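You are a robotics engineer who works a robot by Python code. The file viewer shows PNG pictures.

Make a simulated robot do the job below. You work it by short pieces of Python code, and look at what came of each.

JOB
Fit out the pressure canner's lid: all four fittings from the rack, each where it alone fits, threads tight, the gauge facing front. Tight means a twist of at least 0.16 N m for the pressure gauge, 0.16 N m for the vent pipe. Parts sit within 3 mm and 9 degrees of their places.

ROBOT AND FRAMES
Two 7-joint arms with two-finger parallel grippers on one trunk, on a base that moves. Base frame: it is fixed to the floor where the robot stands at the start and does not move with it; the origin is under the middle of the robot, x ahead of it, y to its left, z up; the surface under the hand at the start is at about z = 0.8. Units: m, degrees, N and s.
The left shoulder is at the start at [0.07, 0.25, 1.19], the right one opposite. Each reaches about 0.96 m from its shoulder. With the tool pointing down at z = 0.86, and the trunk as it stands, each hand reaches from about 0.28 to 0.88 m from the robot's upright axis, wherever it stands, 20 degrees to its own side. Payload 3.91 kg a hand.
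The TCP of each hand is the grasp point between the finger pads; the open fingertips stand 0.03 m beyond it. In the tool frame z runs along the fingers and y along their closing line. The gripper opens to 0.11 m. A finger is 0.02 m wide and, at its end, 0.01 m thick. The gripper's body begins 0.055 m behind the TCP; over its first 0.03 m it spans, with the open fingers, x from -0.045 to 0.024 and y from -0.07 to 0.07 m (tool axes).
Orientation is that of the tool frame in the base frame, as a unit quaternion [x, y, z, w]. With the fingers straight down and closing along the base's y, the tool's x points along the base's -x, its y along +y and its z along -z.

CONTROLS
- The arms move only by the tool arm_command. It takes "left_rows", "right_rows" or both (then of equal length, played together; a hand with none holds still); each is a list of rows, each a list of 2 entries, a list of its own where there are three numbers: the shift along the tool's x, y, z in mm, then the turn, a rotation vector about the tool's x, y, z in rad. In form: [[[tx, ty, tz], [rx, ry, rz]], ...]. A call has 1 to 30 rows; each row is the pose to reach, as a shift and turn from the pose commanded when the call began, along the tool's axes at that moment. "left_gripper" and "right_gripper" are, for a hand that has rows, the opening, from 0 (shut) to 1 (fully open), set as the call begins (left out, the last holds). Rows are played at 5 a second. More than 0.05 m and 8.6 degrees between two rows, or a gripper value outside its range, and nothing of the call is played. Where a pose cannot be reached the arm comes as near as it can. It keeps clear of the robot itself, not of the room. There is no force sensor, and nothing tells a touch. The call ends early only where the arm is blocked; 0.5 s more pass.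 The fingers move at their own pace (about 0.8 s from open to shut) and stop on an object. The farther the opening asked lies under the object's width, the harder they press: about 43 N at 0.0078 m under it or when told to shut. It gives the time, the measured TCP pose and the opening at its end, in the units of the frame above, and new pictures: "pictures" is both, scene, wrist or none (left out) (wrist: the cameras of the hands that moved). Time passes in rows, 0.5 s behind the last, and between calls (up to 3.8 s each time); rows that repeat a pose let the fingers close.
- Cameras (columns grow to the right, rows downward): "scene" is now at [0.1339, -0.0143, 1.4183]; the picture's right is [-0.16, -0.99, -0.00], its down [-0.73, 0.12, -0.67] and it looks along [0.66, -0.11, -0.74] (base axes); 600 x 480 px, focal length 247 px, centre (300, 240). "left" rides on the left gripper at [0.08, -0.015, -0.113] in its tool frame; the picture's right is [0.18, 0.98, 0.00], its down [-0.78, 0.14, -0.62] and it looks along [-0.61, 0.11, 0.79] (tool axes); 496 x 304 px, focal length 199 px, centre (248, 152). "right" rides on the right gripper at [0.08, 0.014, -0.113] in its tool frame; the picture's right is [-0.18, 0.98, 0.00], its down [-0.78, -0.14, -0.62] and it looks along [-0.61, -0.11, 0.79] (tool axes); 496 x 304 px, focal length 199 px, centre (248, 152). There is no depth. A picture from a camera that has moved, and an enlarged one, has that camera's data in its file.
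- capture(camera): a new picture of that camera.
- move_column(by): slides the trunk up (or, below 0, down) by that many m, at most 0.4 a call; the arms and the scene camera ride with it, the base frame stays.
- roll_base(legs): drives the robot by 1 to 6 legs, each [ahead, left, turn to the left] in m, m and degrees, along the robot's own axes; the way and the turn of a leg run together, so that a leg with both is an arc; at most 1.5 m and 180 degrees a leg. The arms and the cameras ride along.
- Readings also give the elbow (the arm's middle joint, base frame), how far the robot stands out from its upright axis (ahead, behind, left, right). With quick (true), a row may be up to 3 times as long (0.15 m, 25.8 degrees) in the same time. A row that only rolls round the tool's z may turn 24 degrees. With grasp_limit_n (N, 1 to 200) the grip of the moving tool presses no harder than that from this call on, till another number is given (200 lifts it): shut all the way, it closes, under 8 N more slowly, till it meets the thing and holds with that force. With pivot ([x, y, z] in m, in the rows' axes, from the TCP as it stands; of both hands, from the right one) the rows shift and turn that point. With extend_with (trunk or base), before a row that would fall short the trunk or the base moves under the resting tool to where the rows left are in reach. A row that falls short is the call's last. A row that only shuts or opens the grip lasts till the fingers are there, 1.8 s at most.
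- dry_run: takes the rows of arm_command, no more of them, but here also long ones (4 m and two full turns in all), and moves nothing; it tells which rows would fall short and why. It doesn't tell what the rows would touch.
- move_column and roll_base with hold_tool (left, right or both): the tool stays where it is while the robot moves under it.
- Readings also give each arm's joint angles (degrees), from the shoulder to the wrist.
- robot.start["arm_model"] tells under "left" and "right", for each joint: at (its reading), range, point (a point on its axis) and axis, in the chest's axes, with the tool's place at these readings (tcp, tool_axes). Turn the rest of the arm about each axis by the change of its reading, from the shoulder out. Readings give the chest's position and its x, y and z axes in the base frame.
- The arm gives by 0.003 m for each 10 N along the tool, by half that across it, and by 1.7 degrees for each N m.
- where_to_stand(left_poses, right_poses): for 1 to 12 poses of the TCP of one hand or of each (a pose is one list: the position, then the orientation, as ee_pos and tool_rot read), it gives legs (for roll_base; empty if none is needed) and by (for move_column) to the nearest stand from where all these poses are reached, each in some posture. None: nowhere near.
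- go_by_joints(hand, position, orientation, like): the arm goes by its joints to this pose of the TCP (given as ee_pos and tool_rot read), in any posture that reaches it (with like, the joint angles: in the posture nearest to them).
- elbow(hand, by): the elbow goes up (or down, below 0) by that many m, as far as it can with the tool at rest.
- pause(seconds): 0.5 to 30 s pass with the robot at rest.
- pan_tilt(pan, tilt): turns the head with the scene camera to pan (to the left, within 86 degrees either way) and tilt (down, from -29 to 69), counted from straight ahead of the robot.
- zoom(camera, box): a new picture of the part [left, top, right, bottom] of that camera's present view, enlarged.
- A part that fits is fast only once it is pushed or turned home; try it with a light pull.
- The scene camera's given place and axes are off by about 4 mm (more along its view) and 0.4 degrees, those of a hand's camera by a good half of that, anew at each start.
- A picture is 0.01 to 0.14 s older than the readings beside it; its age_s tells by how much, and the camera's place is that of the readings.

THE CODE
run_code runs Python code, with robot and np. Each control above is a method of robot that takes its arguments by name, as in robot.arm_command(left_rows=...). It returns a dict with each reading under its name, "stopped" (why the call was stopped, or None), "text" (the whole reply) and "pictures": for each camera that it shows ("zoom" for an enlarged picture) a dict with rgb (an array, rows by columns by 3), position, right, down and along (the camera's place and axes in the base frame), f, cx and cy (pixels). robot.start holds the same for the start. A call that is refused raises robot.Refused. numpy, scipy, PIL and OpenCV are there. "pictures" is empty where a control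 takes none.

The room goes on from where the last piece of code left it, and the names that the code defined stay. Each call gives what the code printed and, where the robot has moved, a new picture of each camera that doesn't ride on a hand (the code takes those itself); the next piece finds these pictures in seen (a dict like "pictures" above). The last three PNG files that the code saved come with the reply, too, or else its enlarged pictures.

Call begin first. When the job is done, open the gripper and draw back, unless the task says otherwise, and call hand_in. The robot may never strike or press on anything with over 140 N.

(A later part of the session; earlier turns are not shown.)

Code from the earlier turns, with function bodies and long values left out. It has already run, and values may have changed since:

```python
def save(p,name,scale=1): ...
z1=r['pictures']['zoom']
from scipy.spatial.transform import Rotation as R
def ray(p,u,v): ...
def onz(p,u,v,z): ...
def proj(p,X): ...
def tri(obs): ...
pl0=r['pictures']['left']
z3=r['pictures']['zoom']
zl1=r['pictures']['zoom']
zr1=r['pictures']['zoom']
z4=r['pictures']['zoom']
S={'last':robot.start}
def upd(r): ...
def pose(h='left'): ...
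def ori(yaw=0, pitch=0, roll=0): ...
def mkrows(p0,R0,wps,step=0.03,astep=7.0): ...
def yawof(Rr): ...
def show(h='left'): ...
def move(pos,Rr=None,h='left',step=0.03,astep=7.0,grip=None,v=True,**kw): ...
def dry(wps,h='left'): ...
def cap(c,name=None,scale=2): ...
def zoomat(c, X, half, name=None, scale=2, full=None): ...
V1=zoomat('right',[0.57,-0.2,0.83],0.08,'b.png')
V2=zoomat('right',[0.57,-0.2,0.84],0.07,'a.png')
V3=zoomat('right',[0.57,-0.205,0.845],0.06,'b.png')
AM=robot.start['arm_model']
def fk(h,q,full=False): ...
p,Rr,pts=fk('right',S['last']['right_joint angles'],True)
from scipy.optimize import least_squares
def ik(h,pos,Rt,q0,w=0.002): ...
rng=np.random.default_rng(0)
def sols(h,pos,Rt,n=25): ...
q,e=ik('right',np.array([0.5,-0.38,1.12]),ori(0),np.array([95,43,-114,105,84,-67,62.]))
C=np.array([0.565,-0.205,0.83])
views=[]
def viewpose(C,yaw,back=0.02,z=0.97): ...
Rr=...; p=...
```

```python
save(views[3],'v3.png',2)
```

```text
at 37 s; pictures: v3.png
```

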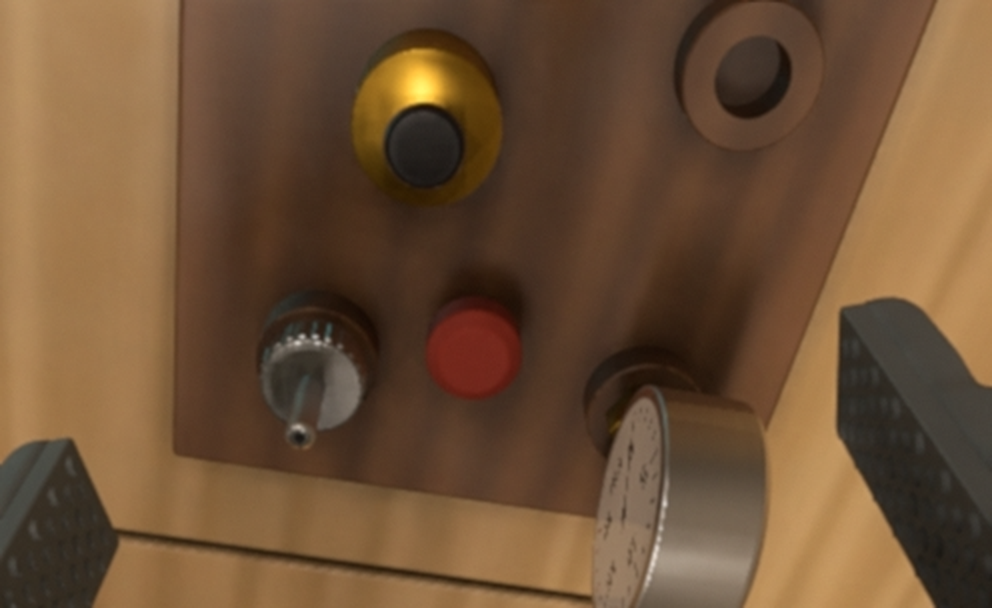

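```python
obsR=[(V1,dict(venttip=(310,221),red=(391,301),knob=(590,224),ring=(669,405),dial=(369,519),venttop=(315,177),cFR=(121,13),cBL=(789,466))),
(V2,dict(venttip=(267,265),red=(367,265),knob=(593,215),ring=(678,325),dial=(360,510),venttop=(267,168),cBL=(801,346),cBR=(259,431))),
(V3,dict(venttip=(256,295),red=(364,217),knob=(633,197),ring=(718,233),dial=(364,478),venttop=(246,155),cBL=(853,223),cBR=(236,320))),
(views[0],dict(venttip=(285,175),red=(396,287),knob=(609,188),ring=(706,409),dial=(368,522),venttop=(302,136),cBL=(835,482))),
(views[1],dict(venttip=(653,131),red=(469,178),knob=(590,401),ring=(345,471),dial=(264,221),venttop=(637,96),cFL=(800,491),cBL=(265,571))),
(views[2],dict(venttip=(705,399),red=(570,221),knob=(422,427),ring=(191,187),venttop=(689,353),cFL=(364,599))),
(views[3],dict(venttip=(299,436),red=(474,354),knob=(424,147),ring=(753,77),venttop=(313,385),cFR=(175,453)))]
def camR(p):
    M=np.array([p['right'],p['down'],p['along']]).T; return R.from_matrix(M)
def corr(p,c):
    Rc=camR(p); q=dict(p)
    q['position']=np.array(p['position'])+Rc.apply(c[:3])
    M=(Rc*R.from_rotvec(c[3:6])).as_matrix()
    q['right'],q['down'],q['along']=M[:,0],M[:,1],M[:,2]
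    return q
def bundle(obs,cams,sp=0.0006,sr=0.003,spx=2.0,fixed={}):
    # obs: (pic,dict,cam)
    names=sorted({k for o in obs for k in o[1]})
    X0=np.array([tri([(o[0],o[1][n][0]/2,o[1][n][1]/2) for o in obs if n in o[1]])[0] for n in names])
    nc=len(cams);nv=len(obs)
    def un(x): return x[:6*nc].reshape(nc,6),x[6*nc:6*nc+6*nv].reshape(nv,6),x[6*nc+6*nv:].reshape(-1,3)
    def f(x,det=False):
        c,e,X=un(x);res=[]
        for i,o in enumerate(obs):
            ci=cams.index(o[2]); q=corr(corr(o[0],c[ci]),e[i])
            for n,uv in o[1].items(): res+=list((proj(q,X[names.index(n)])*2-uv)/spx)
        if det: return np.array(res)*spx
        for i,o in enumerate(obs):
            k=0.3 if o[2]=='scene' else 1
            res+=list(e[i,:3]/sp/k)+list(e[i,3:]/sr/k)
        for ci,cn in enumerate(cams):
            k=1 if cn=='scene' else 0.6
            res+=list(c[ci,:3]/(0.004*k))+list(c[ci,3:]/(0.007*k))
        return np.array(res)
    s=least_squares(f,np.r_[np.zeros(6*nc+6*nv),X0.ravel()],x_scale=0.001)
    c,e,X=un(s.x); cov=np.linalg.inv(s.jac.T@s.jac); sd=np.sqrt(np.diag(cov))
    print('rms px',np.sqrt(np.mean(f(s.x,True)**2)))
    for ci,cn in enumerate(cams): print(cn,c[ci],'sd',sd[6*ci:6*ci+6])
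    print('view err',np.round(e*1000,1))
    P=dict(zip(names,X)); sdx=un(sd)[2]
    for i,n in enumerate(names): print(n,P[n],sdx[i])
    return dict(zip(cams,c)),P,e
OB=[(p,d,'right') for p,d in obsR]
CC,P,E=bundle(OB,['right'])
```

```text
rms px 0.8796637032402677
right [ 0.0019  0.0019  0.0019 -0.0012 -0.0001 -0.0014] sd [0.0008 0.0013 0.0021 0.0032 0.0031 0.0032]
view err [[-0.3 -0.1 -0.4 -0.2 -1.3 -0.3]
 [ 0.1 -0.5  0.3  3.  -0.8  0.8]
 [ 0.1  0.2 -0.   0.8  0.6 -0.5]
 [ 0.2  0.3  0.1 -2.1  0.9  0.6]
 [-0.   0.1  0.1 -0.5  0.4 -1.2]
 [ 0.  -0.2  0.2  0.3  0.3 -0.7]
 [ 0.   0.3 -0.  -1.8 -0.2  0.6]]
cBL [ 0.66   -0.1147  0.804 ] [0.0014 0.0011 0.002 ]
cBR [ 0.6588 -0.2827  0.8044] [0.0041 0.0016 0.003 ]
cFL [ 0.4919 -0.1139  0.8035] [0.0013 0.0019 0.0031]
cFR [ 0.4911 -0.2812  0.8048] [0.0009 0.0011 0.0023]
dial [ 0.6081 -0.2405  0.8682] [0.0008 0.0006 0.0016]
knob [ 0.5502 -0.1748  0.8393] [0.0005 0.0005 0.0015]
red [ 0.5708 -0.2279  0.8235] [0.0006 0.0005 0.0016]
ring [ 0.6212 -0.1536  0.8177] [0.0009 0.0007 0.0017]
venttip [ 0.5305 -0.24    0.8554] [0.0006 0.0006 0.0015]
venttop [ 0.5306 -0.24    0.8292] [0.0006 0.0006 0.0015]
at 37 s; pictures: none, as the robot has not moved
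```

```python
def tool_cam(p):
    # picture's camera in tool frame (exact nominal from rounded numbers is noisy; use the picture's tool pose)
    t,Rt=p['tool']; return Rt.inv().apply(p['position']-t),Rt.inv()*camR(p)
tcs=[tool_cam(o[0]) for o in obsR]
TC={'right':(np.mean([t for t,_ in tcs],0),R.concatenate([r for _,r in tcs]).mean())}
print(TC['right'][0],TC['right'][1].as_matrix().T, np.std([t for t,_ in tcs],0))
def toolpic(p,h,c=None):
    t,Rc=TC[h];q=dict(p);M=Rc.as_matrix();q['position']=t;q['right'],q['down'],q['along']=M[:,0],M[:,1],M[:,2]
    return corr(q,CC[h] if c is None else c)
for c in [np.zeros(6),CC['right']]:
    q=toolpic(views[0],'right',c)
    print([np.round(proj(q,X)*2) for X in [(0.01,0.055,0.03),(-0.01,0.055,0.03),(0.01,-0.055,0.03),(-0.01,-0.055,0.03)]])
dry([([0.60,0.25,1.2],ori(-40,10)),([0.62,0.36,1.12],ori(-90,30)),([0.62,0.36,1.04],ori(-90,50))],'left')
```

```text
[ 0.0806  0.014  -0.1119] [[-0.1785  0.9839  0.0001]
 [-0.7757 -0.1407 -0.6152]
 [-0.6053 -0.1099  0.7884]] [0.0007 0.0008 0.0007]
[array([860., 314.]), array([855., 440.]), array([ 95., 440.]), array([144., 549.])]
[array([851., 295.]), array([847., 424.]), array([ 78., 423.]), array([128., 534.])]
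every row is in reach
at 37 s; pictures: scene
```

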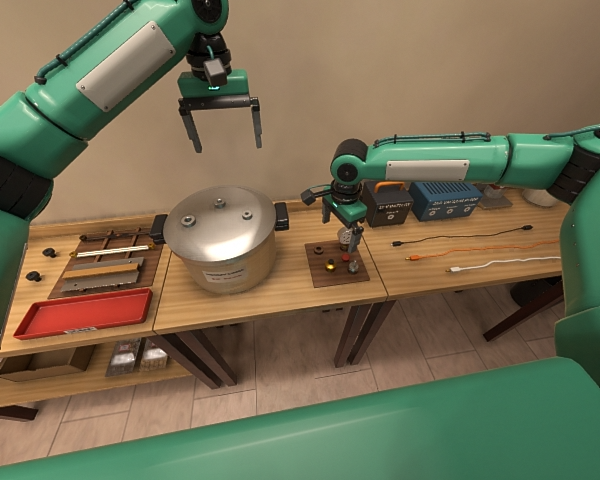

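```python
for t,r_ in tcs: print(t, np.degrees((TC['right'][1].inv()*r_).as_rotvec()))
print(S['last']['text'][:300])
Lc=np.array([0.635,0.115,1.007])
lv=[]
move([0.60,0.12,1.16],ori(0),'left'); upd(robot.pause(seconds=0.5))
lv.append(zoomat('left',Lc,0.065))
move([0.635,0.15,1.16],ori(-90),'left'); upd(robot.pause(seconds=0.5))
lv.append(zoomat('left',Lc,0.1))
move([0.62,0.36,1.12],ori(-90,30),'left')
move([0.62,0.36,1.05],ori(-90,50),'left'); upd(robot.pause(seconds=0.5))
lv.append(zoomat('left',Lc,0.05))
print(S['last']['left_elbow'])
for i in range(3): save(lv[i],'v%d.png'%i,2)
```

```text
[ 0.0794  0.0135 -0.1108] [-0.0135  0.0266  0.0101]
[ 0.0811  0.0127 -0.1128] [-0.1713  0.0139  0.1432]
[ 0.0819  0.0139 -0.1127] [-0.0367  0.0583  0.0701]
[ 0.0803  0.0135 -0.1117] [-0.0395 -0.0483 -0.1489]
[ 0.0805  0.0146 -0.1121] [0.0324 0.0376 0.0365]
[ 0.0806  0.0155 -0.1112] [ 0.0936 -0.0464 -0.1191]
[ 0.0802  0.0146 -0.112 ] [ 0.1349 -0.0418  0.0082]
time_s: 36.6
left_ee_pos: [0.6303, 0.0521, 1.2031]
left_tool_rot: [0.0, 1.0, 0.0, -0.001]
left_gripper_width: 0.1101
left_joint angles: [95.4, 16.3, -67.0, 78.6, 90.2, -115.0, 63.5]
left_elbow: [0.4534, 0.3424, 1.2359]
right_ee_pos: [0.5587, -0.1863, 0.9706]
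right_tool_rot: [0.574, 0.819, -0.001, 0.
left t 38.2 pos [0.5966 0.122  1.1581] yaw -0.0 z [-0.002  0.    -1.   ] w 0.1101 J [100.6, 30.7, -81.6, 93.2, 99.9, -103.1, 64.3] stop None
left t 41.7 pos [0.6364 0.1505 1.1632] yaw -90.4 z [ 0.0014  0.0014 -1.    ] w 0.1101 J [100.2, 30.9, -81.3, 86.0, 97.7, -104.2, -33.6] stop None
left t 44.7 pos [0.6201 0.3611 1.1212] yaw -89.9 z [-0.001  -0.4961 -0.8683] w 0.1101 J [85.5, 60.3, -70.0, 86.4, 113.3, -91.8, -60.4] stop None
left t 45.9 pos [0.6214 0.3599 1.05  ] yaw -90.2 z [-0.0025 -0.7694 -0.6387] w 0.1101 J [72.0, 63.1, -67.3, 82.8, 129.3, -79.9, -74.6] stop None
[0.2601, 0.5975, 1.1407]
at 46 s; pictures: scene, v0.png, v1.png, v2.png
```

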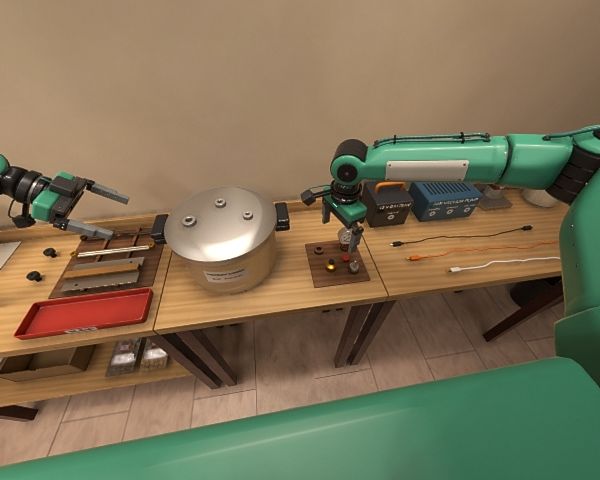

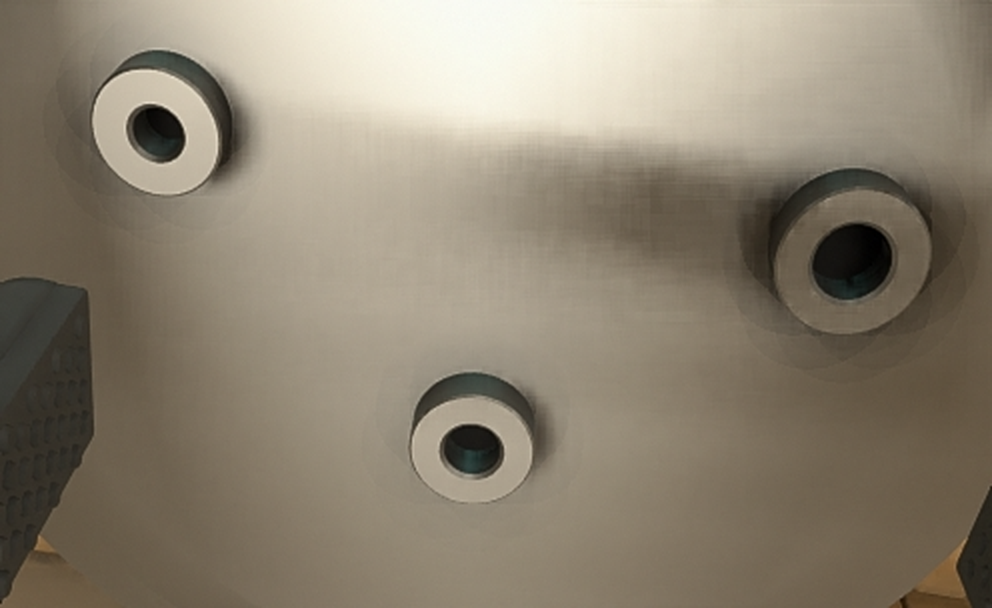

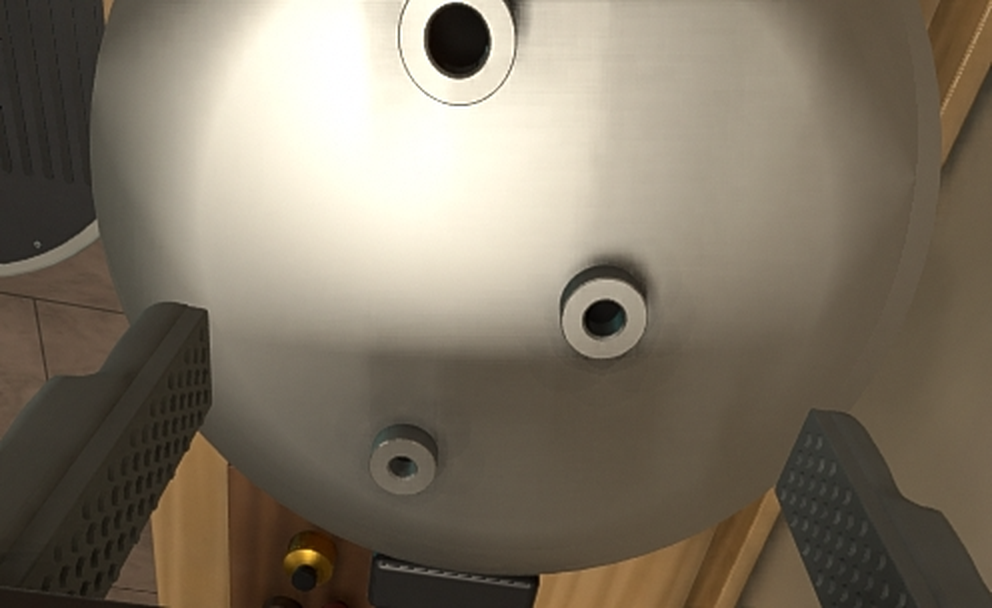

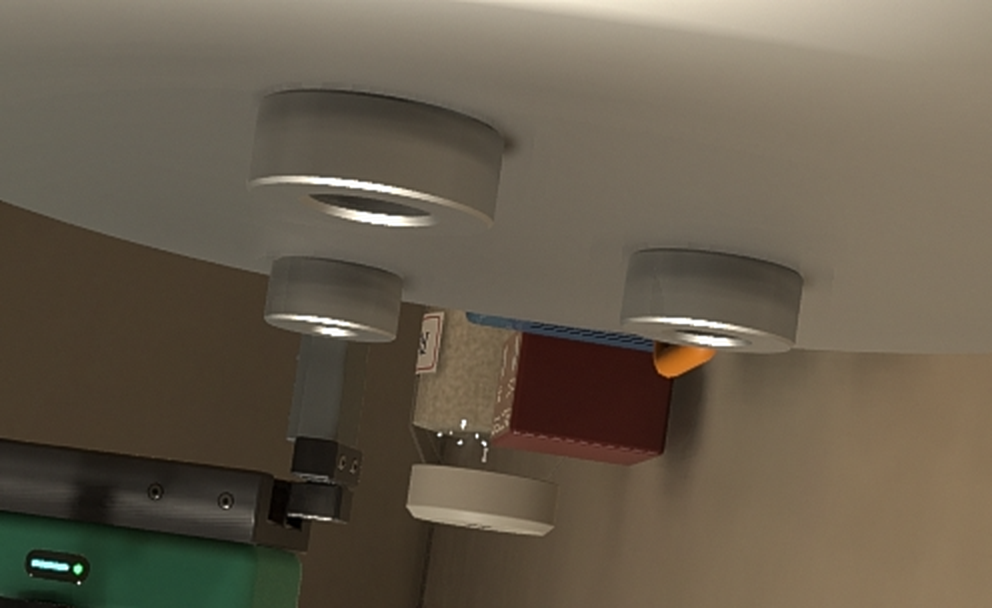

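```python
move([0.56,-0.19,1.15],ori(-70),'right')
rv=[]
move([0.60,0.11,1.14],ori(0),'right'); upd(robot.pause(seconds=0.5))
rv.append(zoomat('right',Lc,0.065))
move([0.635,0.06,1.14],ori(90),'right'); upd(robot.pause(seconds=0.5))
rv.append(zoomat('right',Lc,0.085))
move([0.65,0.11,1.14],ori(170),'right'); upd(robot.pause(seconds=0.5))
rv.append(zoomat('right',Lc,0.065))
for i in range(3): save(rv[i],'v%d.png'%i,2)
print(S['last']['right_elbow'])
```

```text
right t 48.0 pos [ 0.5584 -0.1904  1.1502] yaw -70.0 z [-0.0039 -0.0021 -1.    ] w 0.11 J [110.7, 42.2, -95.0, 103.4, 107.0, -95.3, 131.3] stop None
right t 51.3 pos [0.6031 0.1087 1.1405] yaw -0.2 z [ 0.006 -0.    -1.   ] w 0.11 J [104.0, 0.8, -89.0, 70.8, 102.5, -95.3, 71.0] stop None
right t 54.8 pos [0.6355 0.0608 1.1388] yaw 90.3 z [-0.0043  0.0042 -1.    ] w 0.11 J [101.0, 5.4, -85.7, 70.0, 98.8, -98.4, -24.6] stop None
right t 58.1 pos [0.651  0.109  1.1416] yaw 169.9 z [ 0.0004  0.004  -1.    ] w 0.11 J [100.1, -2.9, -83.7, 59.1, 95.7, -99.6, -106.9] stop None
[0.4628, -0.2099, 1.2689]
at 59 s; pictures: scene, v0.png, v1.png, v2.png
```

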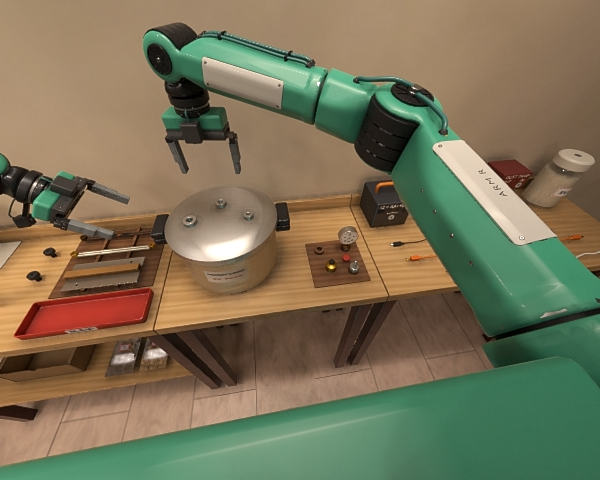

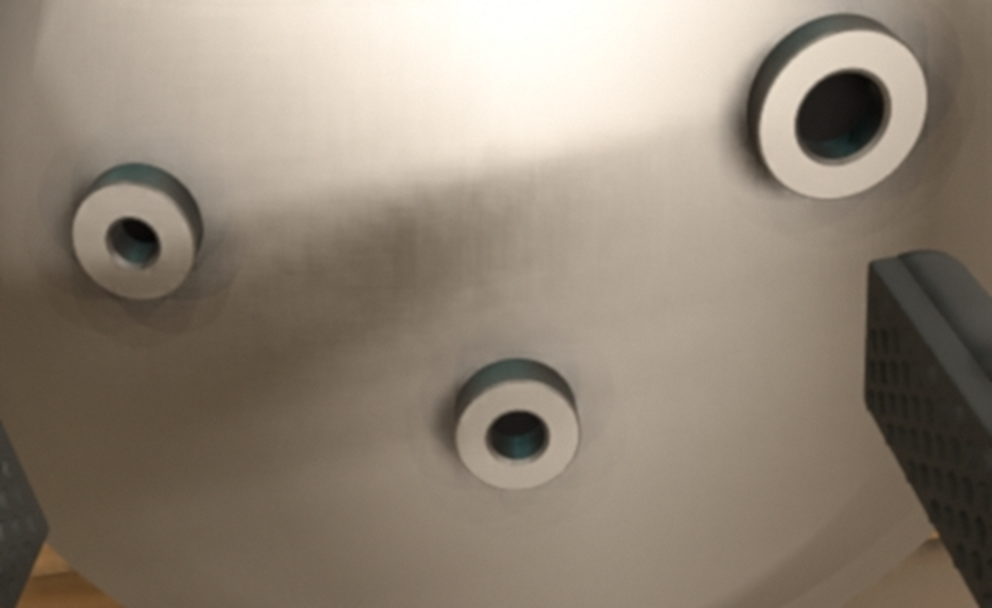

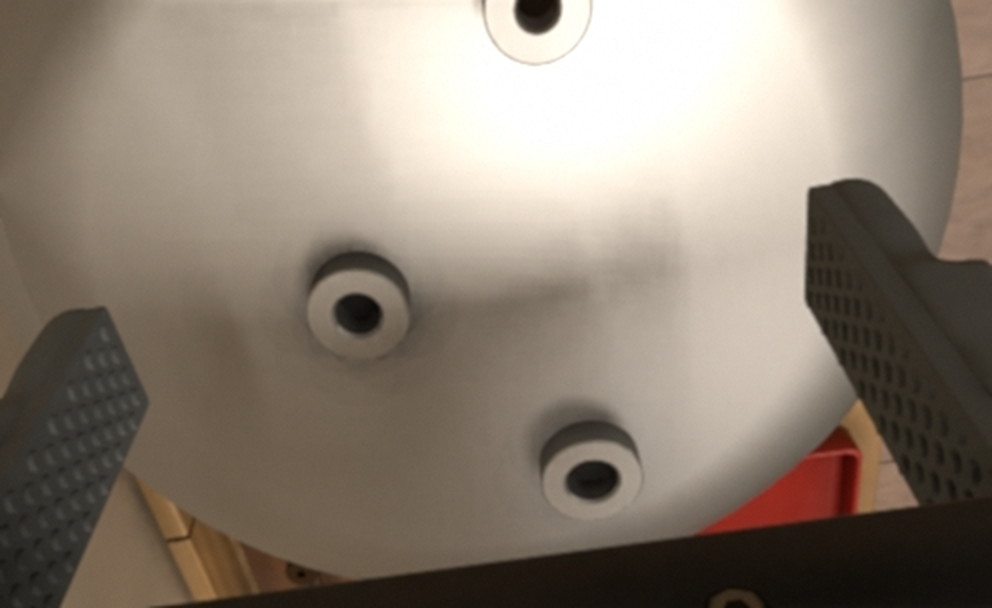

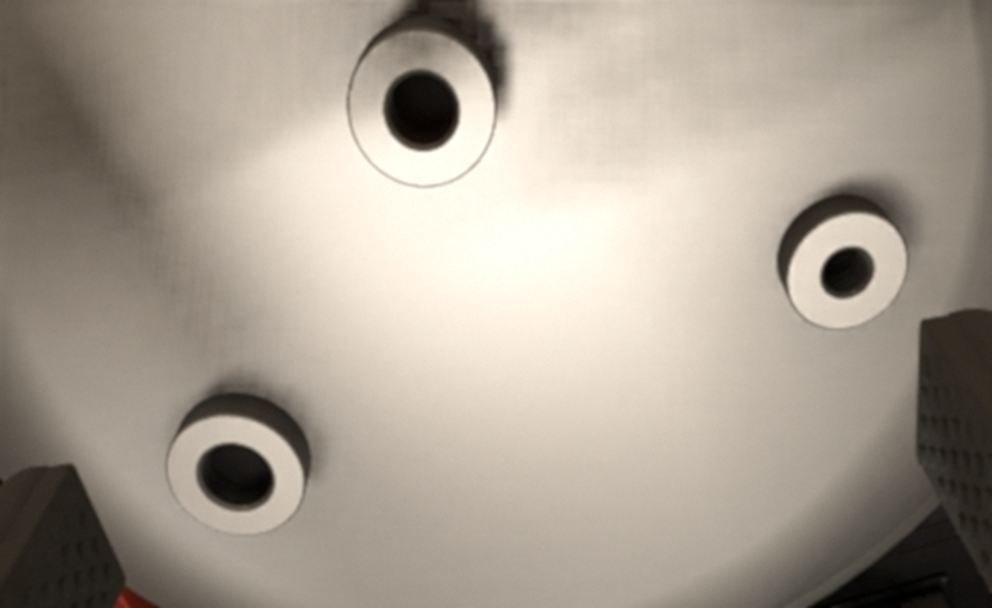

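```python
OB2=OB+[(rv[0],dict(small=(133,242),mid=(517,436),big=(843,117)),'right'),
(rv[1],dict(small=(537,9),mid=(358,314),big=(592,481)),'right'),
(rv[2],dict(small=(848,272),mid=(422,110),big=(235,477)),'right'),
(lv[0],dict(small=(156,133),mid=(472,451),big=(852,263)),'left'),
(lv[1],dict(small=(403,467),mid=(604,319),big=(457,41),knob=(304,579)),'left'),
(lv[2],dict(small=(332,329),mid=(711,338),big=(372,209)),'left'),
(zl1,dict(small=(187,172),mid=(409,465),big=(761,290)),'left'),
(z4,dict(small=(951,506),mid=(583,345),big=(163,590)),'scene'),
(z3,{k:(v[0]*2/1.5,v[1]*2/1.5) for k,v in dict(venttip=(567,463),red=(459,425),knob=(294,473),ring=(153,331),dial=(488,209),venttop=(552,523)).items()},'scene'),
(zr1,dict(venttip=(394,251),red=(407,322),knob=(558,261),ring=(580,405),dial=(402,461),venttop=(380,231),cFR=(255,129),cFL=(704,45),cBR=(277,519),cBL=(651,462)),'right')]
CC,P,E=bundle(OB2,['right','left','scene'])
def cp(p,c=None): return corr(p,CC[c or p['cam']])
def dia(p,c,a,b,z): 
    q=cp(p,c); return 1000*np.linalg.norm(onz(q,a[0]/2,a[1]/2,z)-onz(q,b[0]/2,b[1]/2,z))
z=P['mid'][2]
print('outer',dia(lv[0],'left',(92,128),(221,138),z),dia(lv[0],'left',(411,451),(533,451),z),dia(lv[0],'left',(774,263),(932,263),z))
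print('chamfer',dia(lv[0],'left',(126,133),(186,133),z),dia(lv[0],'left',(439,451),(504,451),z),dia(lv[0],'left',(809,263),(895,263),z))
print('bore',dia(lv[0],'left',(132,131),(183,131),z-.001),dia(lv[0],'left',(444,449),(500,449),z-.001),dia(lv[0],'left',(813,261),(890,261),z-.001))
print('ring',dia(views[0],'right',(675,409),(737,409),P['ring'][2]),'red',dia(views[0],'right',(347,285),(447,285),P['red'][2]-.002),'vent',dia(views[0],'right',(243,136),(363,136),P['venttop'][2]),'knob',dia(views[0],'right',(572,188),(646,188),P['knob'][2]),'brass',dia(views[0],'right',(528,165),(678,165),0.825))
```

```text
rms px 0.8146667904559391
right [ 0.0019  0.0021  0.0017 -0.0021 -0.0003 -0.0018] sd [0.0007 0.001  0.001  0.0026 0.0024 0.0022]
left [ 0.0005 -0.0005  0.0009 -0.001   0.0014 -0.0022] sd [0.001  0.0012 0.0013 0.0029 0.0027 0.0028]
scene [ 0.0016  0.0005 -0.0042 -0.0019 -0.0011  0.0031] sd [0.0026 0.0026 0.0018 0.0036 0.0036 0.0024]
view err [[-0.3 -0.1 -0.5  0.2 -1.2 -0.1]
 [ 0.1 -0.5  0.2  3.1 -0.7  1.1]
 [ 0.2  0.2 -0.   0.9  0.6 -0. ]
 [ 0.2  0.2 -0.  -1.8  1.   1. ]
 [ 0.   0.  -0.   0.   0.2 -1. ]
 [ 0.1 -0.2  0.1  1.   0.6 -0.8]
 [ 0.   0.2 -0.  -1.3  0.3  0.8]
 [-0.1  0.2 -0.  -1.6 -0.3 -0.4]
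 [ 0.1  0.  -0.  -0.1  0.4 -0.1]
 [-0.2  0.1  0.3 -1.1 -1.2 -0.8]
 [-0.   0.1 -0.  -0.6 -0.3  0.1]
 [-0.1  0.1 -0.1 -1.3 -0.1 -0.7]
 [ 0.2 -0.2  0.1  0.9  1.9 -0.3]
 [-0.1 -0.1  0.   0.4 -0.8 -0.2]
 [ 0.  -0.  -0.   0.1 -0.   0.1]
 [-0.   0.   0.  -0.1  0.  -0.1]
 [ 0.1 -0.   0.1 -0.4  0.1 -0.7]]
big [0.613  0.1879 1.0066] [0.0005 0.0006 0.0011]
cBL [ 0.6602 -0.1147  0.8044] [0.001  0.0007 0.0015]
cBR [ 0.6597 -0.2832  0.8044] [0.0014 0.0008 0.0017]
cFL [ 0.4923 -0.1143  0.8046] [0.0007 0.0009 0.0018]
cFR [ 0.4913 -0.2816  0.8044] [0.0007 0.0007 0.0017]
dial [ 0.6082 -0.2405  0.8686] [0.0006 0.0005 0.0013]
knob [ 0.5503 -0.1748  0.8398] [0.0005 0.0004 0.0011]
mid [0.6728 0.1155 1.0064] [0.0005 0.0005 0.0012]
red [ 0.5709 -0.2279  0.8238] [0.0005 0.0005 0.0012]
ring [ 0.6213 -0.1537  0.8183] [0.0006 0.0005 0.0013]
small [0.6123 0.0439 1.0063] [0.0005 0.0005 0.0012]
venttip [ 0.5306 -0.24    0.8558] [0.0005 0.0004 0.0011]
venttop [ 0.5307 -0.2401  0.8297] [0.0005 0.0005 0.0012]
outer 25.213115849429293 28.26605629784704 33.26711940581573
chamfer 11.861780565107123 15.059767324708464 18.10738282020085
bore 10.11138182736067 13.009641352480696 16.25781057606332
ring 16.720999374673525 red 24.72842510384455 vent 26.484680786471802 knob 16.101360434338105 brass 34.18920153516667
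at 59 s; pictures: none, as the robot has not moved
```

```python
def toolfromcam(p,h):
    t,Rc=TC[h]; Rt=camR(p)*Rc.inv(); return np.array(p['position'])-Rt.apply(t),Rt
for i in range(4):
    r=upd(robot.pause(seconds=0.5)); p=robot.capture(camera='right')['pictures']['right']
    t,Rt=toolfromcam(p,'right')
    print(r['right_ee_pos'],r['right_tool_rot'],t,Rt.as_quat())
for i in range(6):
    r=upd(robot.arm_command(right_rows=[[[0,0,0],[0,0,0]]])); p=robot.capture(camera='right')['pictures']['right']
    t,Rt=toolfromcam(p,'right')
    print(r['right_ee_pos'],r['right_tool_rot'],t,Rt.as_quat())
for i in range(6):
    r=upd(robot.arm_command(right_rows=[[[0,0,-3 if i%2==0 else 3],[0,0,0]]])); p=robot.capture(camera='right')['pictures']['right']
    t,Rt=toolfromcam(p,'right')
    print(r['right_ee_pos'],r['right_tool_rot'],t,Rt.as_quat())
```

```text
[0.6512, 0.1094, 1.1415] [0.996, -0.088, 0.001, 0.0] [0.6506 0.1071 1.1417] [ 0.9961 -0.0878  0.0002  0.0004]
[0.6512, 0.1093, 1.1415] [0.996, -0.088, 0.001, 0.0] [0.6506 0.107  1.1417] [ 0.9961 -0.0879  0.0002  0.0004]
[0.6512, 0.1093, 1.1415] [0.996, -0.088, 0.001, 0.0] [0.6506 0.107  1.1417] [ 0.9961 -0.0879  0.0002  0.0004]
[0.6512, 0.1093, 1.1415] [0.996, -0.088, 0.001, 0.0] [0.6506 0.107  1.1417] [ 0.9961 -0.0879  0.0002  0.0004]
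[0.6498, 0.1089, 1.1417] [0.996, -0.088, 0.001, 0.0] [0.6484 0.1078 1.1416] [ 0.9962 -0.0876 -0.0002  0.0001]
[0.6503, 0.1087, 1.1416] [0.996, -0.088, 0.001, 0.0] [0.6489 0.1075 1.1415] [ 0.9961 -0.0877 -0.0003  0.0002]
[0.6502, 0.1086, 1.1416] [0.996, -0.088, 0.001, 0.0] [0.6488 0.1075 1.1415] [ 0.9961 -0.0877 -0.0003  0.0001]
[0.6502, 0.1086, 1.1416] [0.996, -0.088, 0.001, 0.0] [0.6488 0.1075 1.1415] [ 0.9961 -0.0877 -0.0003  0.0002]
[0.6502, 0.1086, 1.1416] [0.996, -0.088, 0.001, 0.0] [0.6488 0.1075 1.1415] [ 0.9961 -0.0877 -0.0003  0.0002]
[0.6502, 0.1087, 1.1416] [0.996, -0.088, 0.001, 0.0] [0.6488 0.1075 1.1415] [ 0.9961 -0.0877 -0.0003  0.0002]
[0.6499, 0.1088, 1.1442] [0.996, -0.088, 0.001, 0.0] [0.6491 0.1078 1.145 ] [ 0.9962 -0.0874  0.0004  0.0002]
[0.6504, 0.1084, 1.1414] [0.996, -0.088, 0.001, 0.0] [0.6498 0.1078 1.1414] [ 0.9961 -0.0883 -0.0004  0.0001]
[0.6489, 0.1086, 1.144] [0.996, -0.088, 0.001, 0.0] [0.6489 0.1081 1.1451] [ 0.9961 -0.088   0.0011  0.0003]
[0.6493, 0.1095, 1.1409] [0.996, -0.088, 0.001, 0.0] [0.6481 0.1084 1.1405] [ 0.9961 -0.0885  0.0005  0.0009]
[0.6497, 0.1081, 1.1429] [0.996, -0.088, 0.001, 0.0] [0.6501 0.1077 1.1436] [ 0.9961 -0.0878  0.0009  0.0001]
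[0.6513, 0.109, 1.1426] [0.996, -0.088, 0.001, 0.0] [0.651  0.1072 1.1432] [ 0.9961 -0.088   0.0003 -0.0003]
at 66 s; pictures: scene
```

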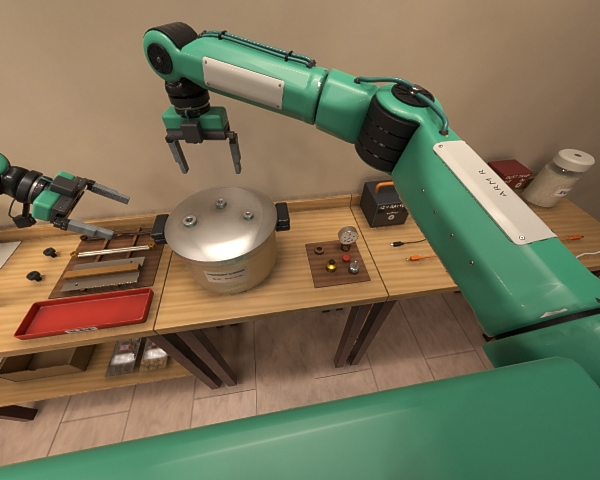

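```python
print('wall', onz(cp(z1,'scene'),570,148,0.798),onz(cp(z1,'scene'),570,107,0.83), onz(cp(z1,'scene'),570,103,0.84))
print(tri([(cp(pl0,'left'),175/2,214/2),(cp(robot.start['pictures']['scene'],'scene'),351,194)]))
CMD={'right':(np.array([0.6500,0.1083,1.1415]),ori(169.9)),'left':pose('left')}
def go(pos=None,Rr=None,h='right',step=0.03,astep=7.0,grip=None,v=True,hold=0,**kw):
    for it in range(20):
        p0,R0=CMD[h]
        pt=p0 if pos is None else np.array(pos,float); Rt=R0 if Rr is None else Rr
        rows=mkrows(p0,R0,[(pt,Rt)],step,astep)
        done=len(rows)<=30
        rows=rows[:30]
        if done: rows=(rows+[rows[-1]]*hold)[:30]
        a={h+'_rows':rows}
        if grip is not None: a[h+'_gripper']=grip
        r=upd(robot.arm_command(**a,**kw))
        CMD[h]=(p0+R0.apply(np.array(rows[-1][0])/1000),R0*R.from_rotvec(rows[-1][1]))
        if r['stopped'] or 'short' in r['text']:
            print('!!',r['text'][:600]); break
        if done: break
    if v: st(h)
    return r
def st(h='right'):
    r=S['last'];p,Rr=pose(h);pc,Rc=CMD[h]
    print(h,'t',r['time_s'],'cmd',pc,'yaw %.1f'%yawof(Rc),'| meas-cmd mm',np.round((p-pc)*1000,1),'deg',np.round(np.degrees((Rr*Rc.inv()).as_rotvec()),2),'w',r[h+'_gripper_width'],'J7',r[h+'_joint angles'][6])
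def rel(d,h='right',**kw): return go(CMD[h][0]+np.array(d)/1000,None,h,**kw)
go([0.60,0.0,1.14],ori(90))
go([0.5306,-0.24,1.10],ori(0))
go([0.5306,-0.24,0.92],ori(0),grip=0.4)
a=zoomat('right',P['venttop'],0.05,'a.png')
b=zoomat('scene',P['venttop']+[0,0,0.03],0.07,'b.png')
q=cp(a);print(proj(q,P['venttip'])*2,proj(q,P['venttop'])*2)
```

```text
wall [ 0.8326 -0.1206  0.798 ] [ 0.8589 -0.1251  0.83  ] [ 0.8529 -0.1242  0.84  ]
(array([ 0.8433, -0.3266,  0.8409]), [array([ 0.6, -0.3]), array([ 0.3, -0.3])])
right t 69.4 cmd [0.6  0.   1.14] yaw 90.0 | meas-cmd mm [-1.7  0.3 -1.5] deg [ 0.08  0.24 -0.08] w 0.11 J7 -19.5
right t 72.5 cmd [ 0.5306 -0.24    1.1   ] yaw -0.0 | meas-cmd mm [-1.6 -1.7  0.2] deg [-0.   -0.23  0.  ] w 0.11 J7 60.6
right t 75.1 cmd [ 0.5306 -0.24    0.92  ] yaw -0.0 | meas-cmd mm [ 0.3 -0.2 -1.8] deg [-0.11  0.    0.  ] w 0.0438 J7 61.5
[485.2754 352.0113] [487.7717 284.8971]
at 75 s; pictures: scene, a.png, b.png
```

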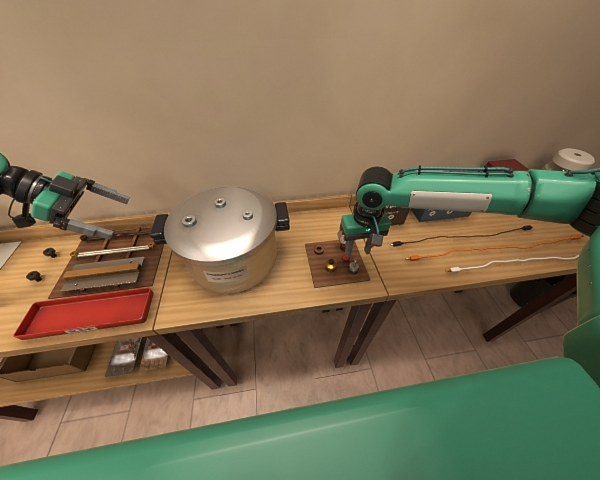

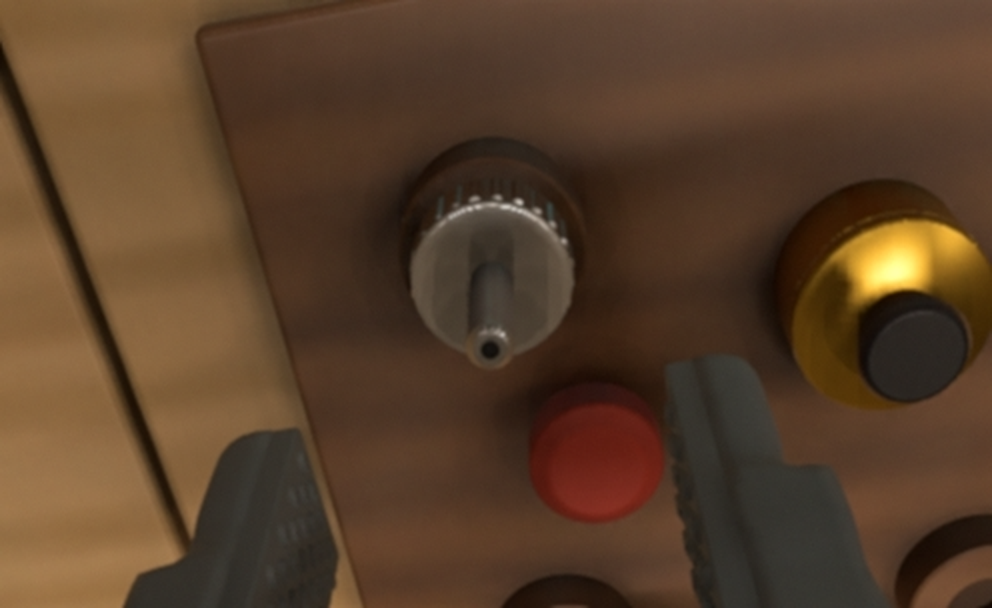

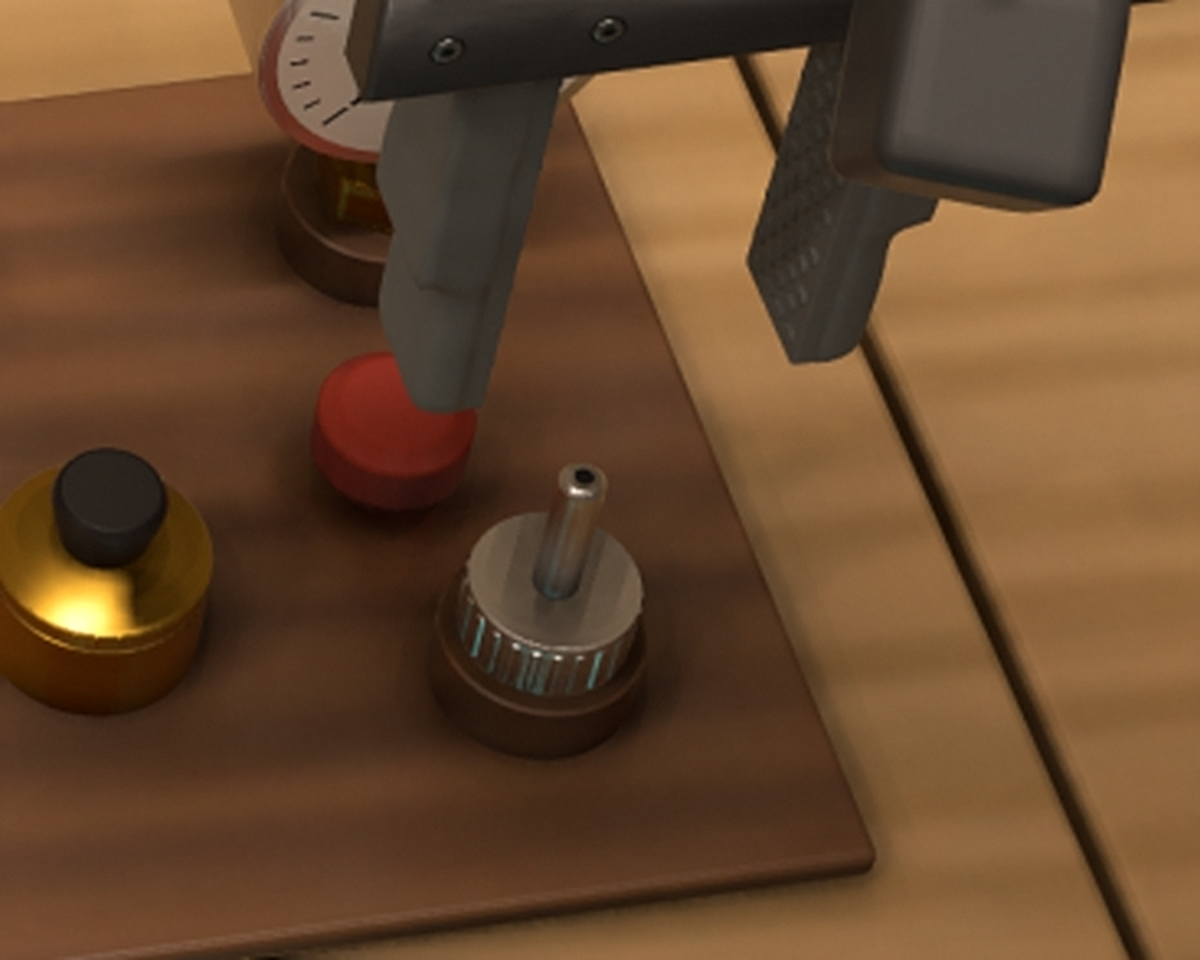

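```python
go([0.5306,-0.24,0.866],ori(0),step=0.015,hold=1)
a=zoomat('right',P['venttop']+[0,0,0.01],0.035,'a.png')
b=zoomat('scene',P['venttop']+[0,0,0.0],0.05,'b.png')
q=cp(a);print(proj(q,P['venttip'])*2,proj(q,P['venttop'])*2)
qt=toolpic(a,'right'); w=S['last']['right_gripper_width']/2
print([np.round(proj(qt,X)*2) for X in [(0.01,w,0.03),(-0.01,w,0.03),(0.01,-w,0.03),(-0.01,-w,0.03)]])
print([np.round(proj(qt,(0,0,z))*2) for z in [0.0102,0.0363]])
```

```text
right t 76.6 cmd [ 0.5306 -0.24    0.866 ] yaw -0.0 | meas-cmd mm [ 2.   1.1 -1.5] deg [-0.11  0.    0.  ] w 0.0438 J7 61.4
[476.775  355.4534] [481.3949 236.8168]
[array([674., 157.]), array([691., 311.]), array([291., 221.]), array([335., 366.])]
[array([494., 360.]), array([496., 241.])]
at 77 s; pictures: scene, a.png, b.png
```

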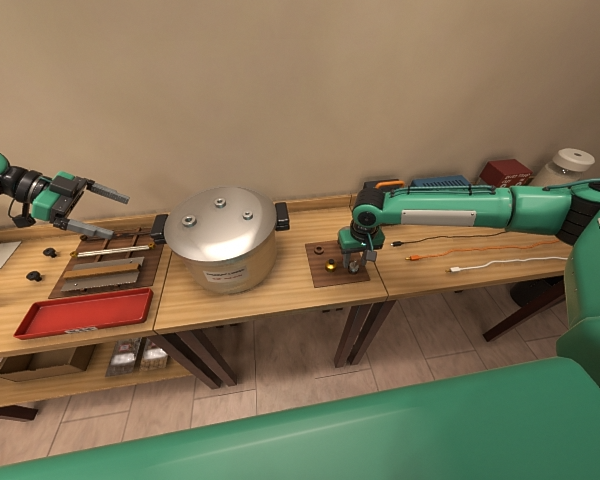

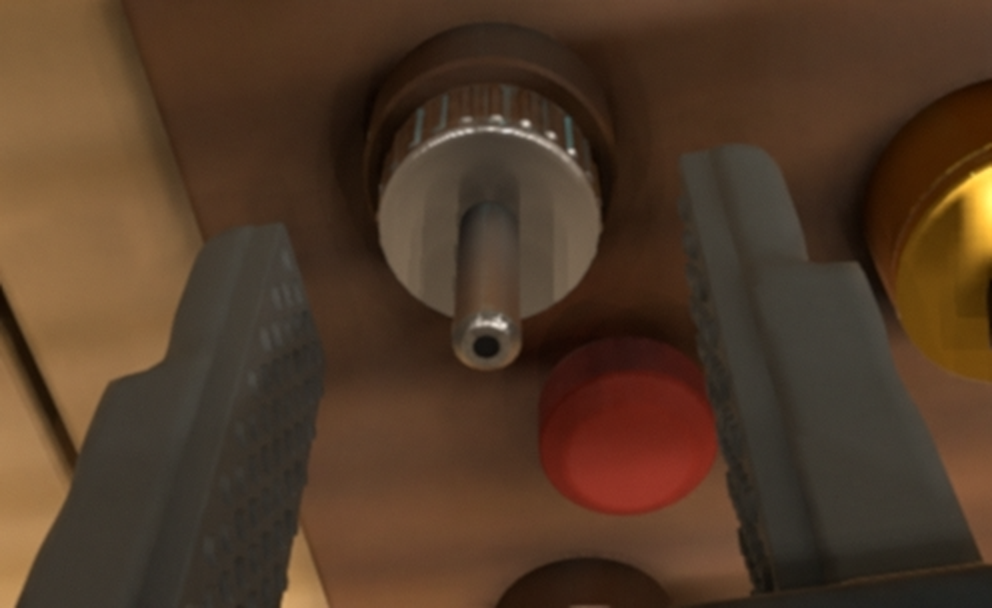

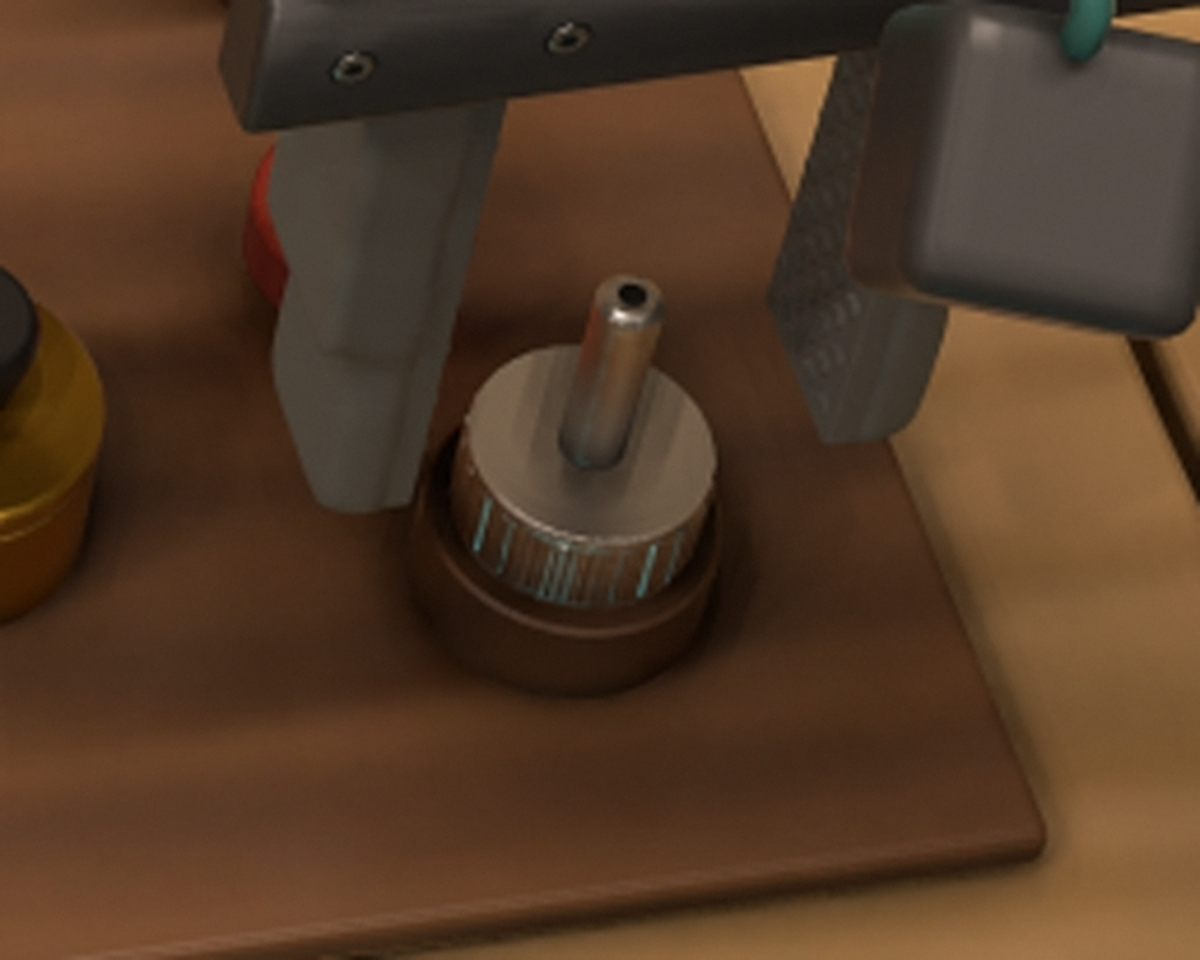

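```python
def intool(p,h,u,v,zt):
    qt=toolpic(p,h); return onz(qt,u/2,v/2,zt)*1000
for zt in [0.0363,0.035]: print(intool(a,'right',490,226,zt),intool(a,'right',487,346,zt-0.026))
go([0.5288,-0.2404,0.8525],ori(0),step=0.007,hold=2)
a=zoomat('right',P['venttop']+[0,0,0.005],0.03,'a.png')
b=zoomat('scene',P['venttop']+[0,0,0.0],0.05,'b.png')
qt=toolpic(a,'right')
print([np.round(proj(qt,(0,0,z))*2) for z in [0.8525-0.8558,0.8525-0.8297]])
```

```text
[ 2.1232 -0.3603 36.3   ] [ 1.7234 -0.4667 10.3   ]
[ 2.7849 -0.2216 35.    ] [ 2.5302 -0.2974  9.    ]
right t 77.5 cmd [ 0.5288 -0.2404  0.8525] yaw -0.0 | meas-cmd mm [ 1.3 -0.9  0.7] deg [-0.23  0.    0.  ] w 0.0438 J7 61.6
[array([485., 413.]), array([487., 259.])]
at 78 s; pictures: scene, a.png, b.png
```

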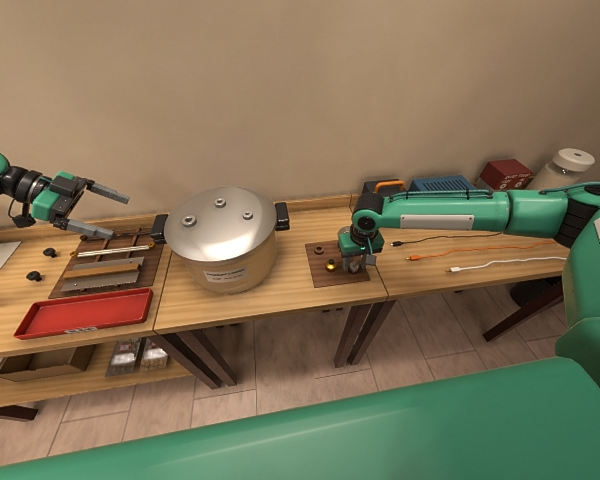

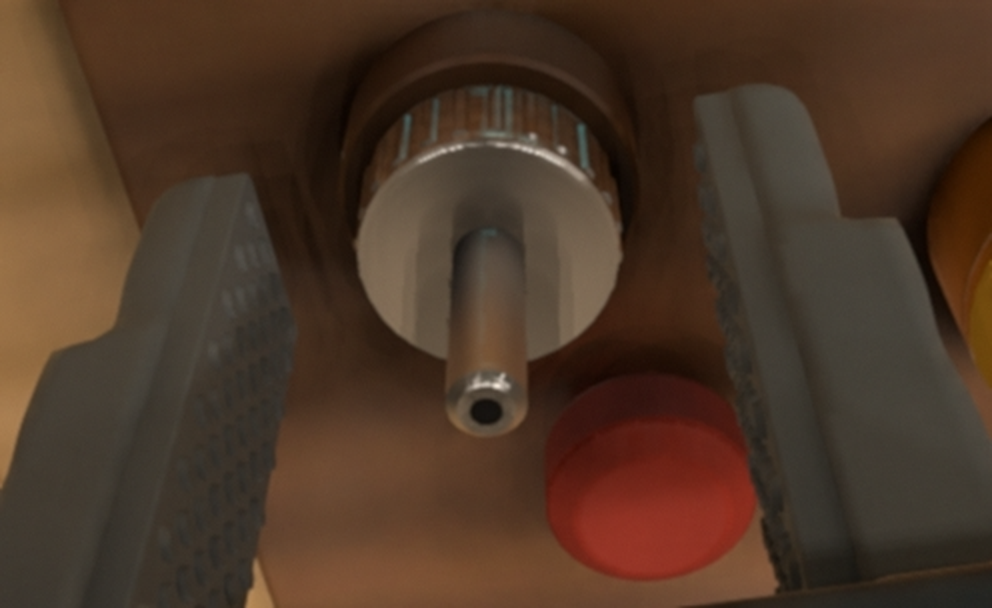

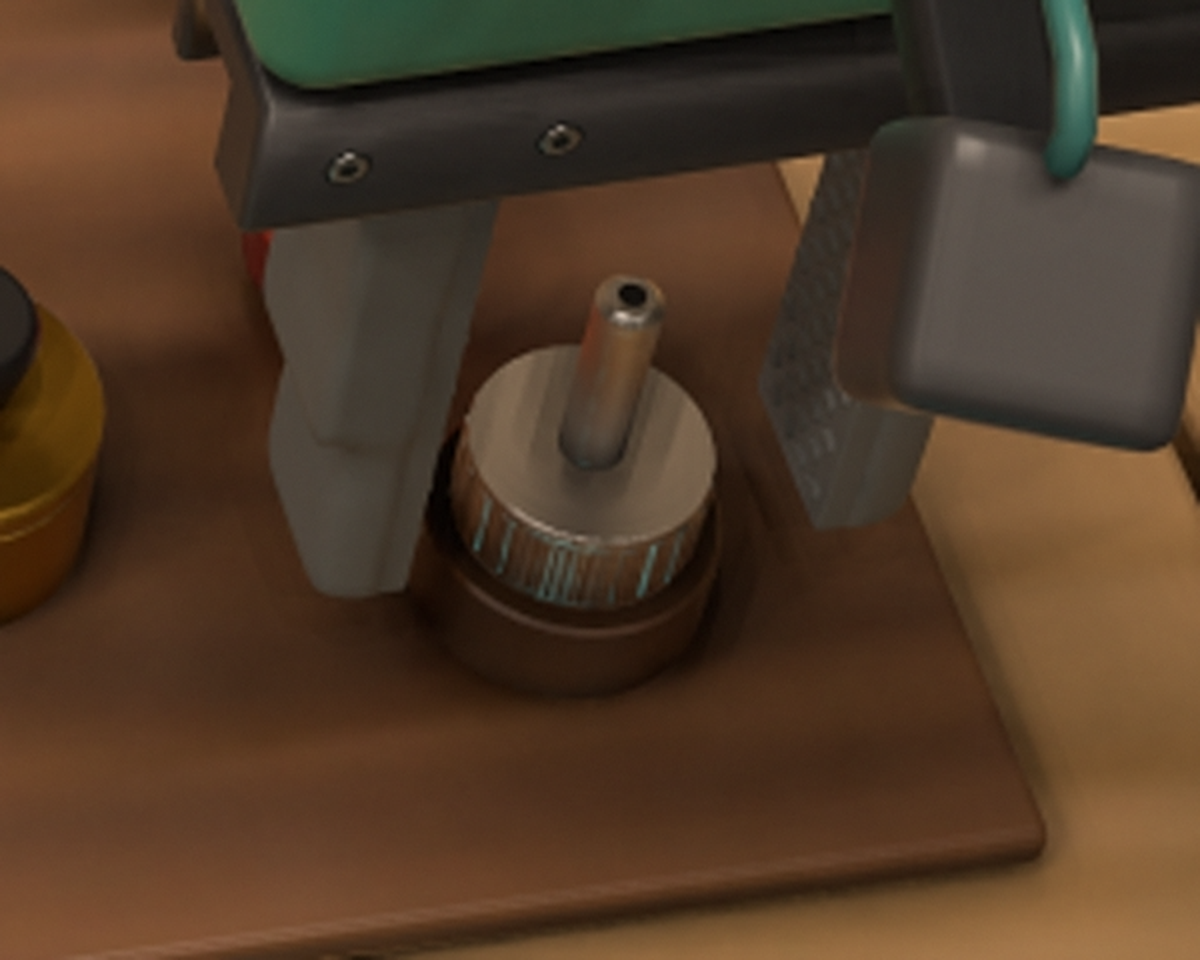

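```python
rel([0,0,-2],hold=1)
go(grip=0.0,hold=6,grasp_limit_n=30)
a=zoomat('right',P['venttop']+[0,0,0.005],0.03,'a.png')
rel([0,0,30],step=0.005)
b=zoomat('scene',P['venttop']+[0,0,0.015],0.05,'b.png')
c=zoomat('right',P['venttop']+[0,0,0.035],0.03,'c.png')
```

```text
right t 78.0 cmd [ 0.5288 -0.2404  0.8505] yaw -0.0 | meas-cmd mm [ 1.1 -0.2 -0.8] deg [-0.11  0.    0.  ] w 0.0438 J7 61.6
right t 80.2 cmd [ 0.5288 -0.2404  0.8505] yaw -0.0 | meas-cmd mm [ 1.2  0.  -0.5] deg [0.23 0.11 0.  ] w 0.0249 J7 61.3
right t 82.1 cmd [ 0.5288 -0.2404  0.8805] yaw -0.0 | meas-cmd mm [ 2.5  0.2 -1. ] deg [0.23 0.11 0.  ] w 0.0249 J7 61.2
at 82 s; pictures: scene, a.png, b.png, c.png
```

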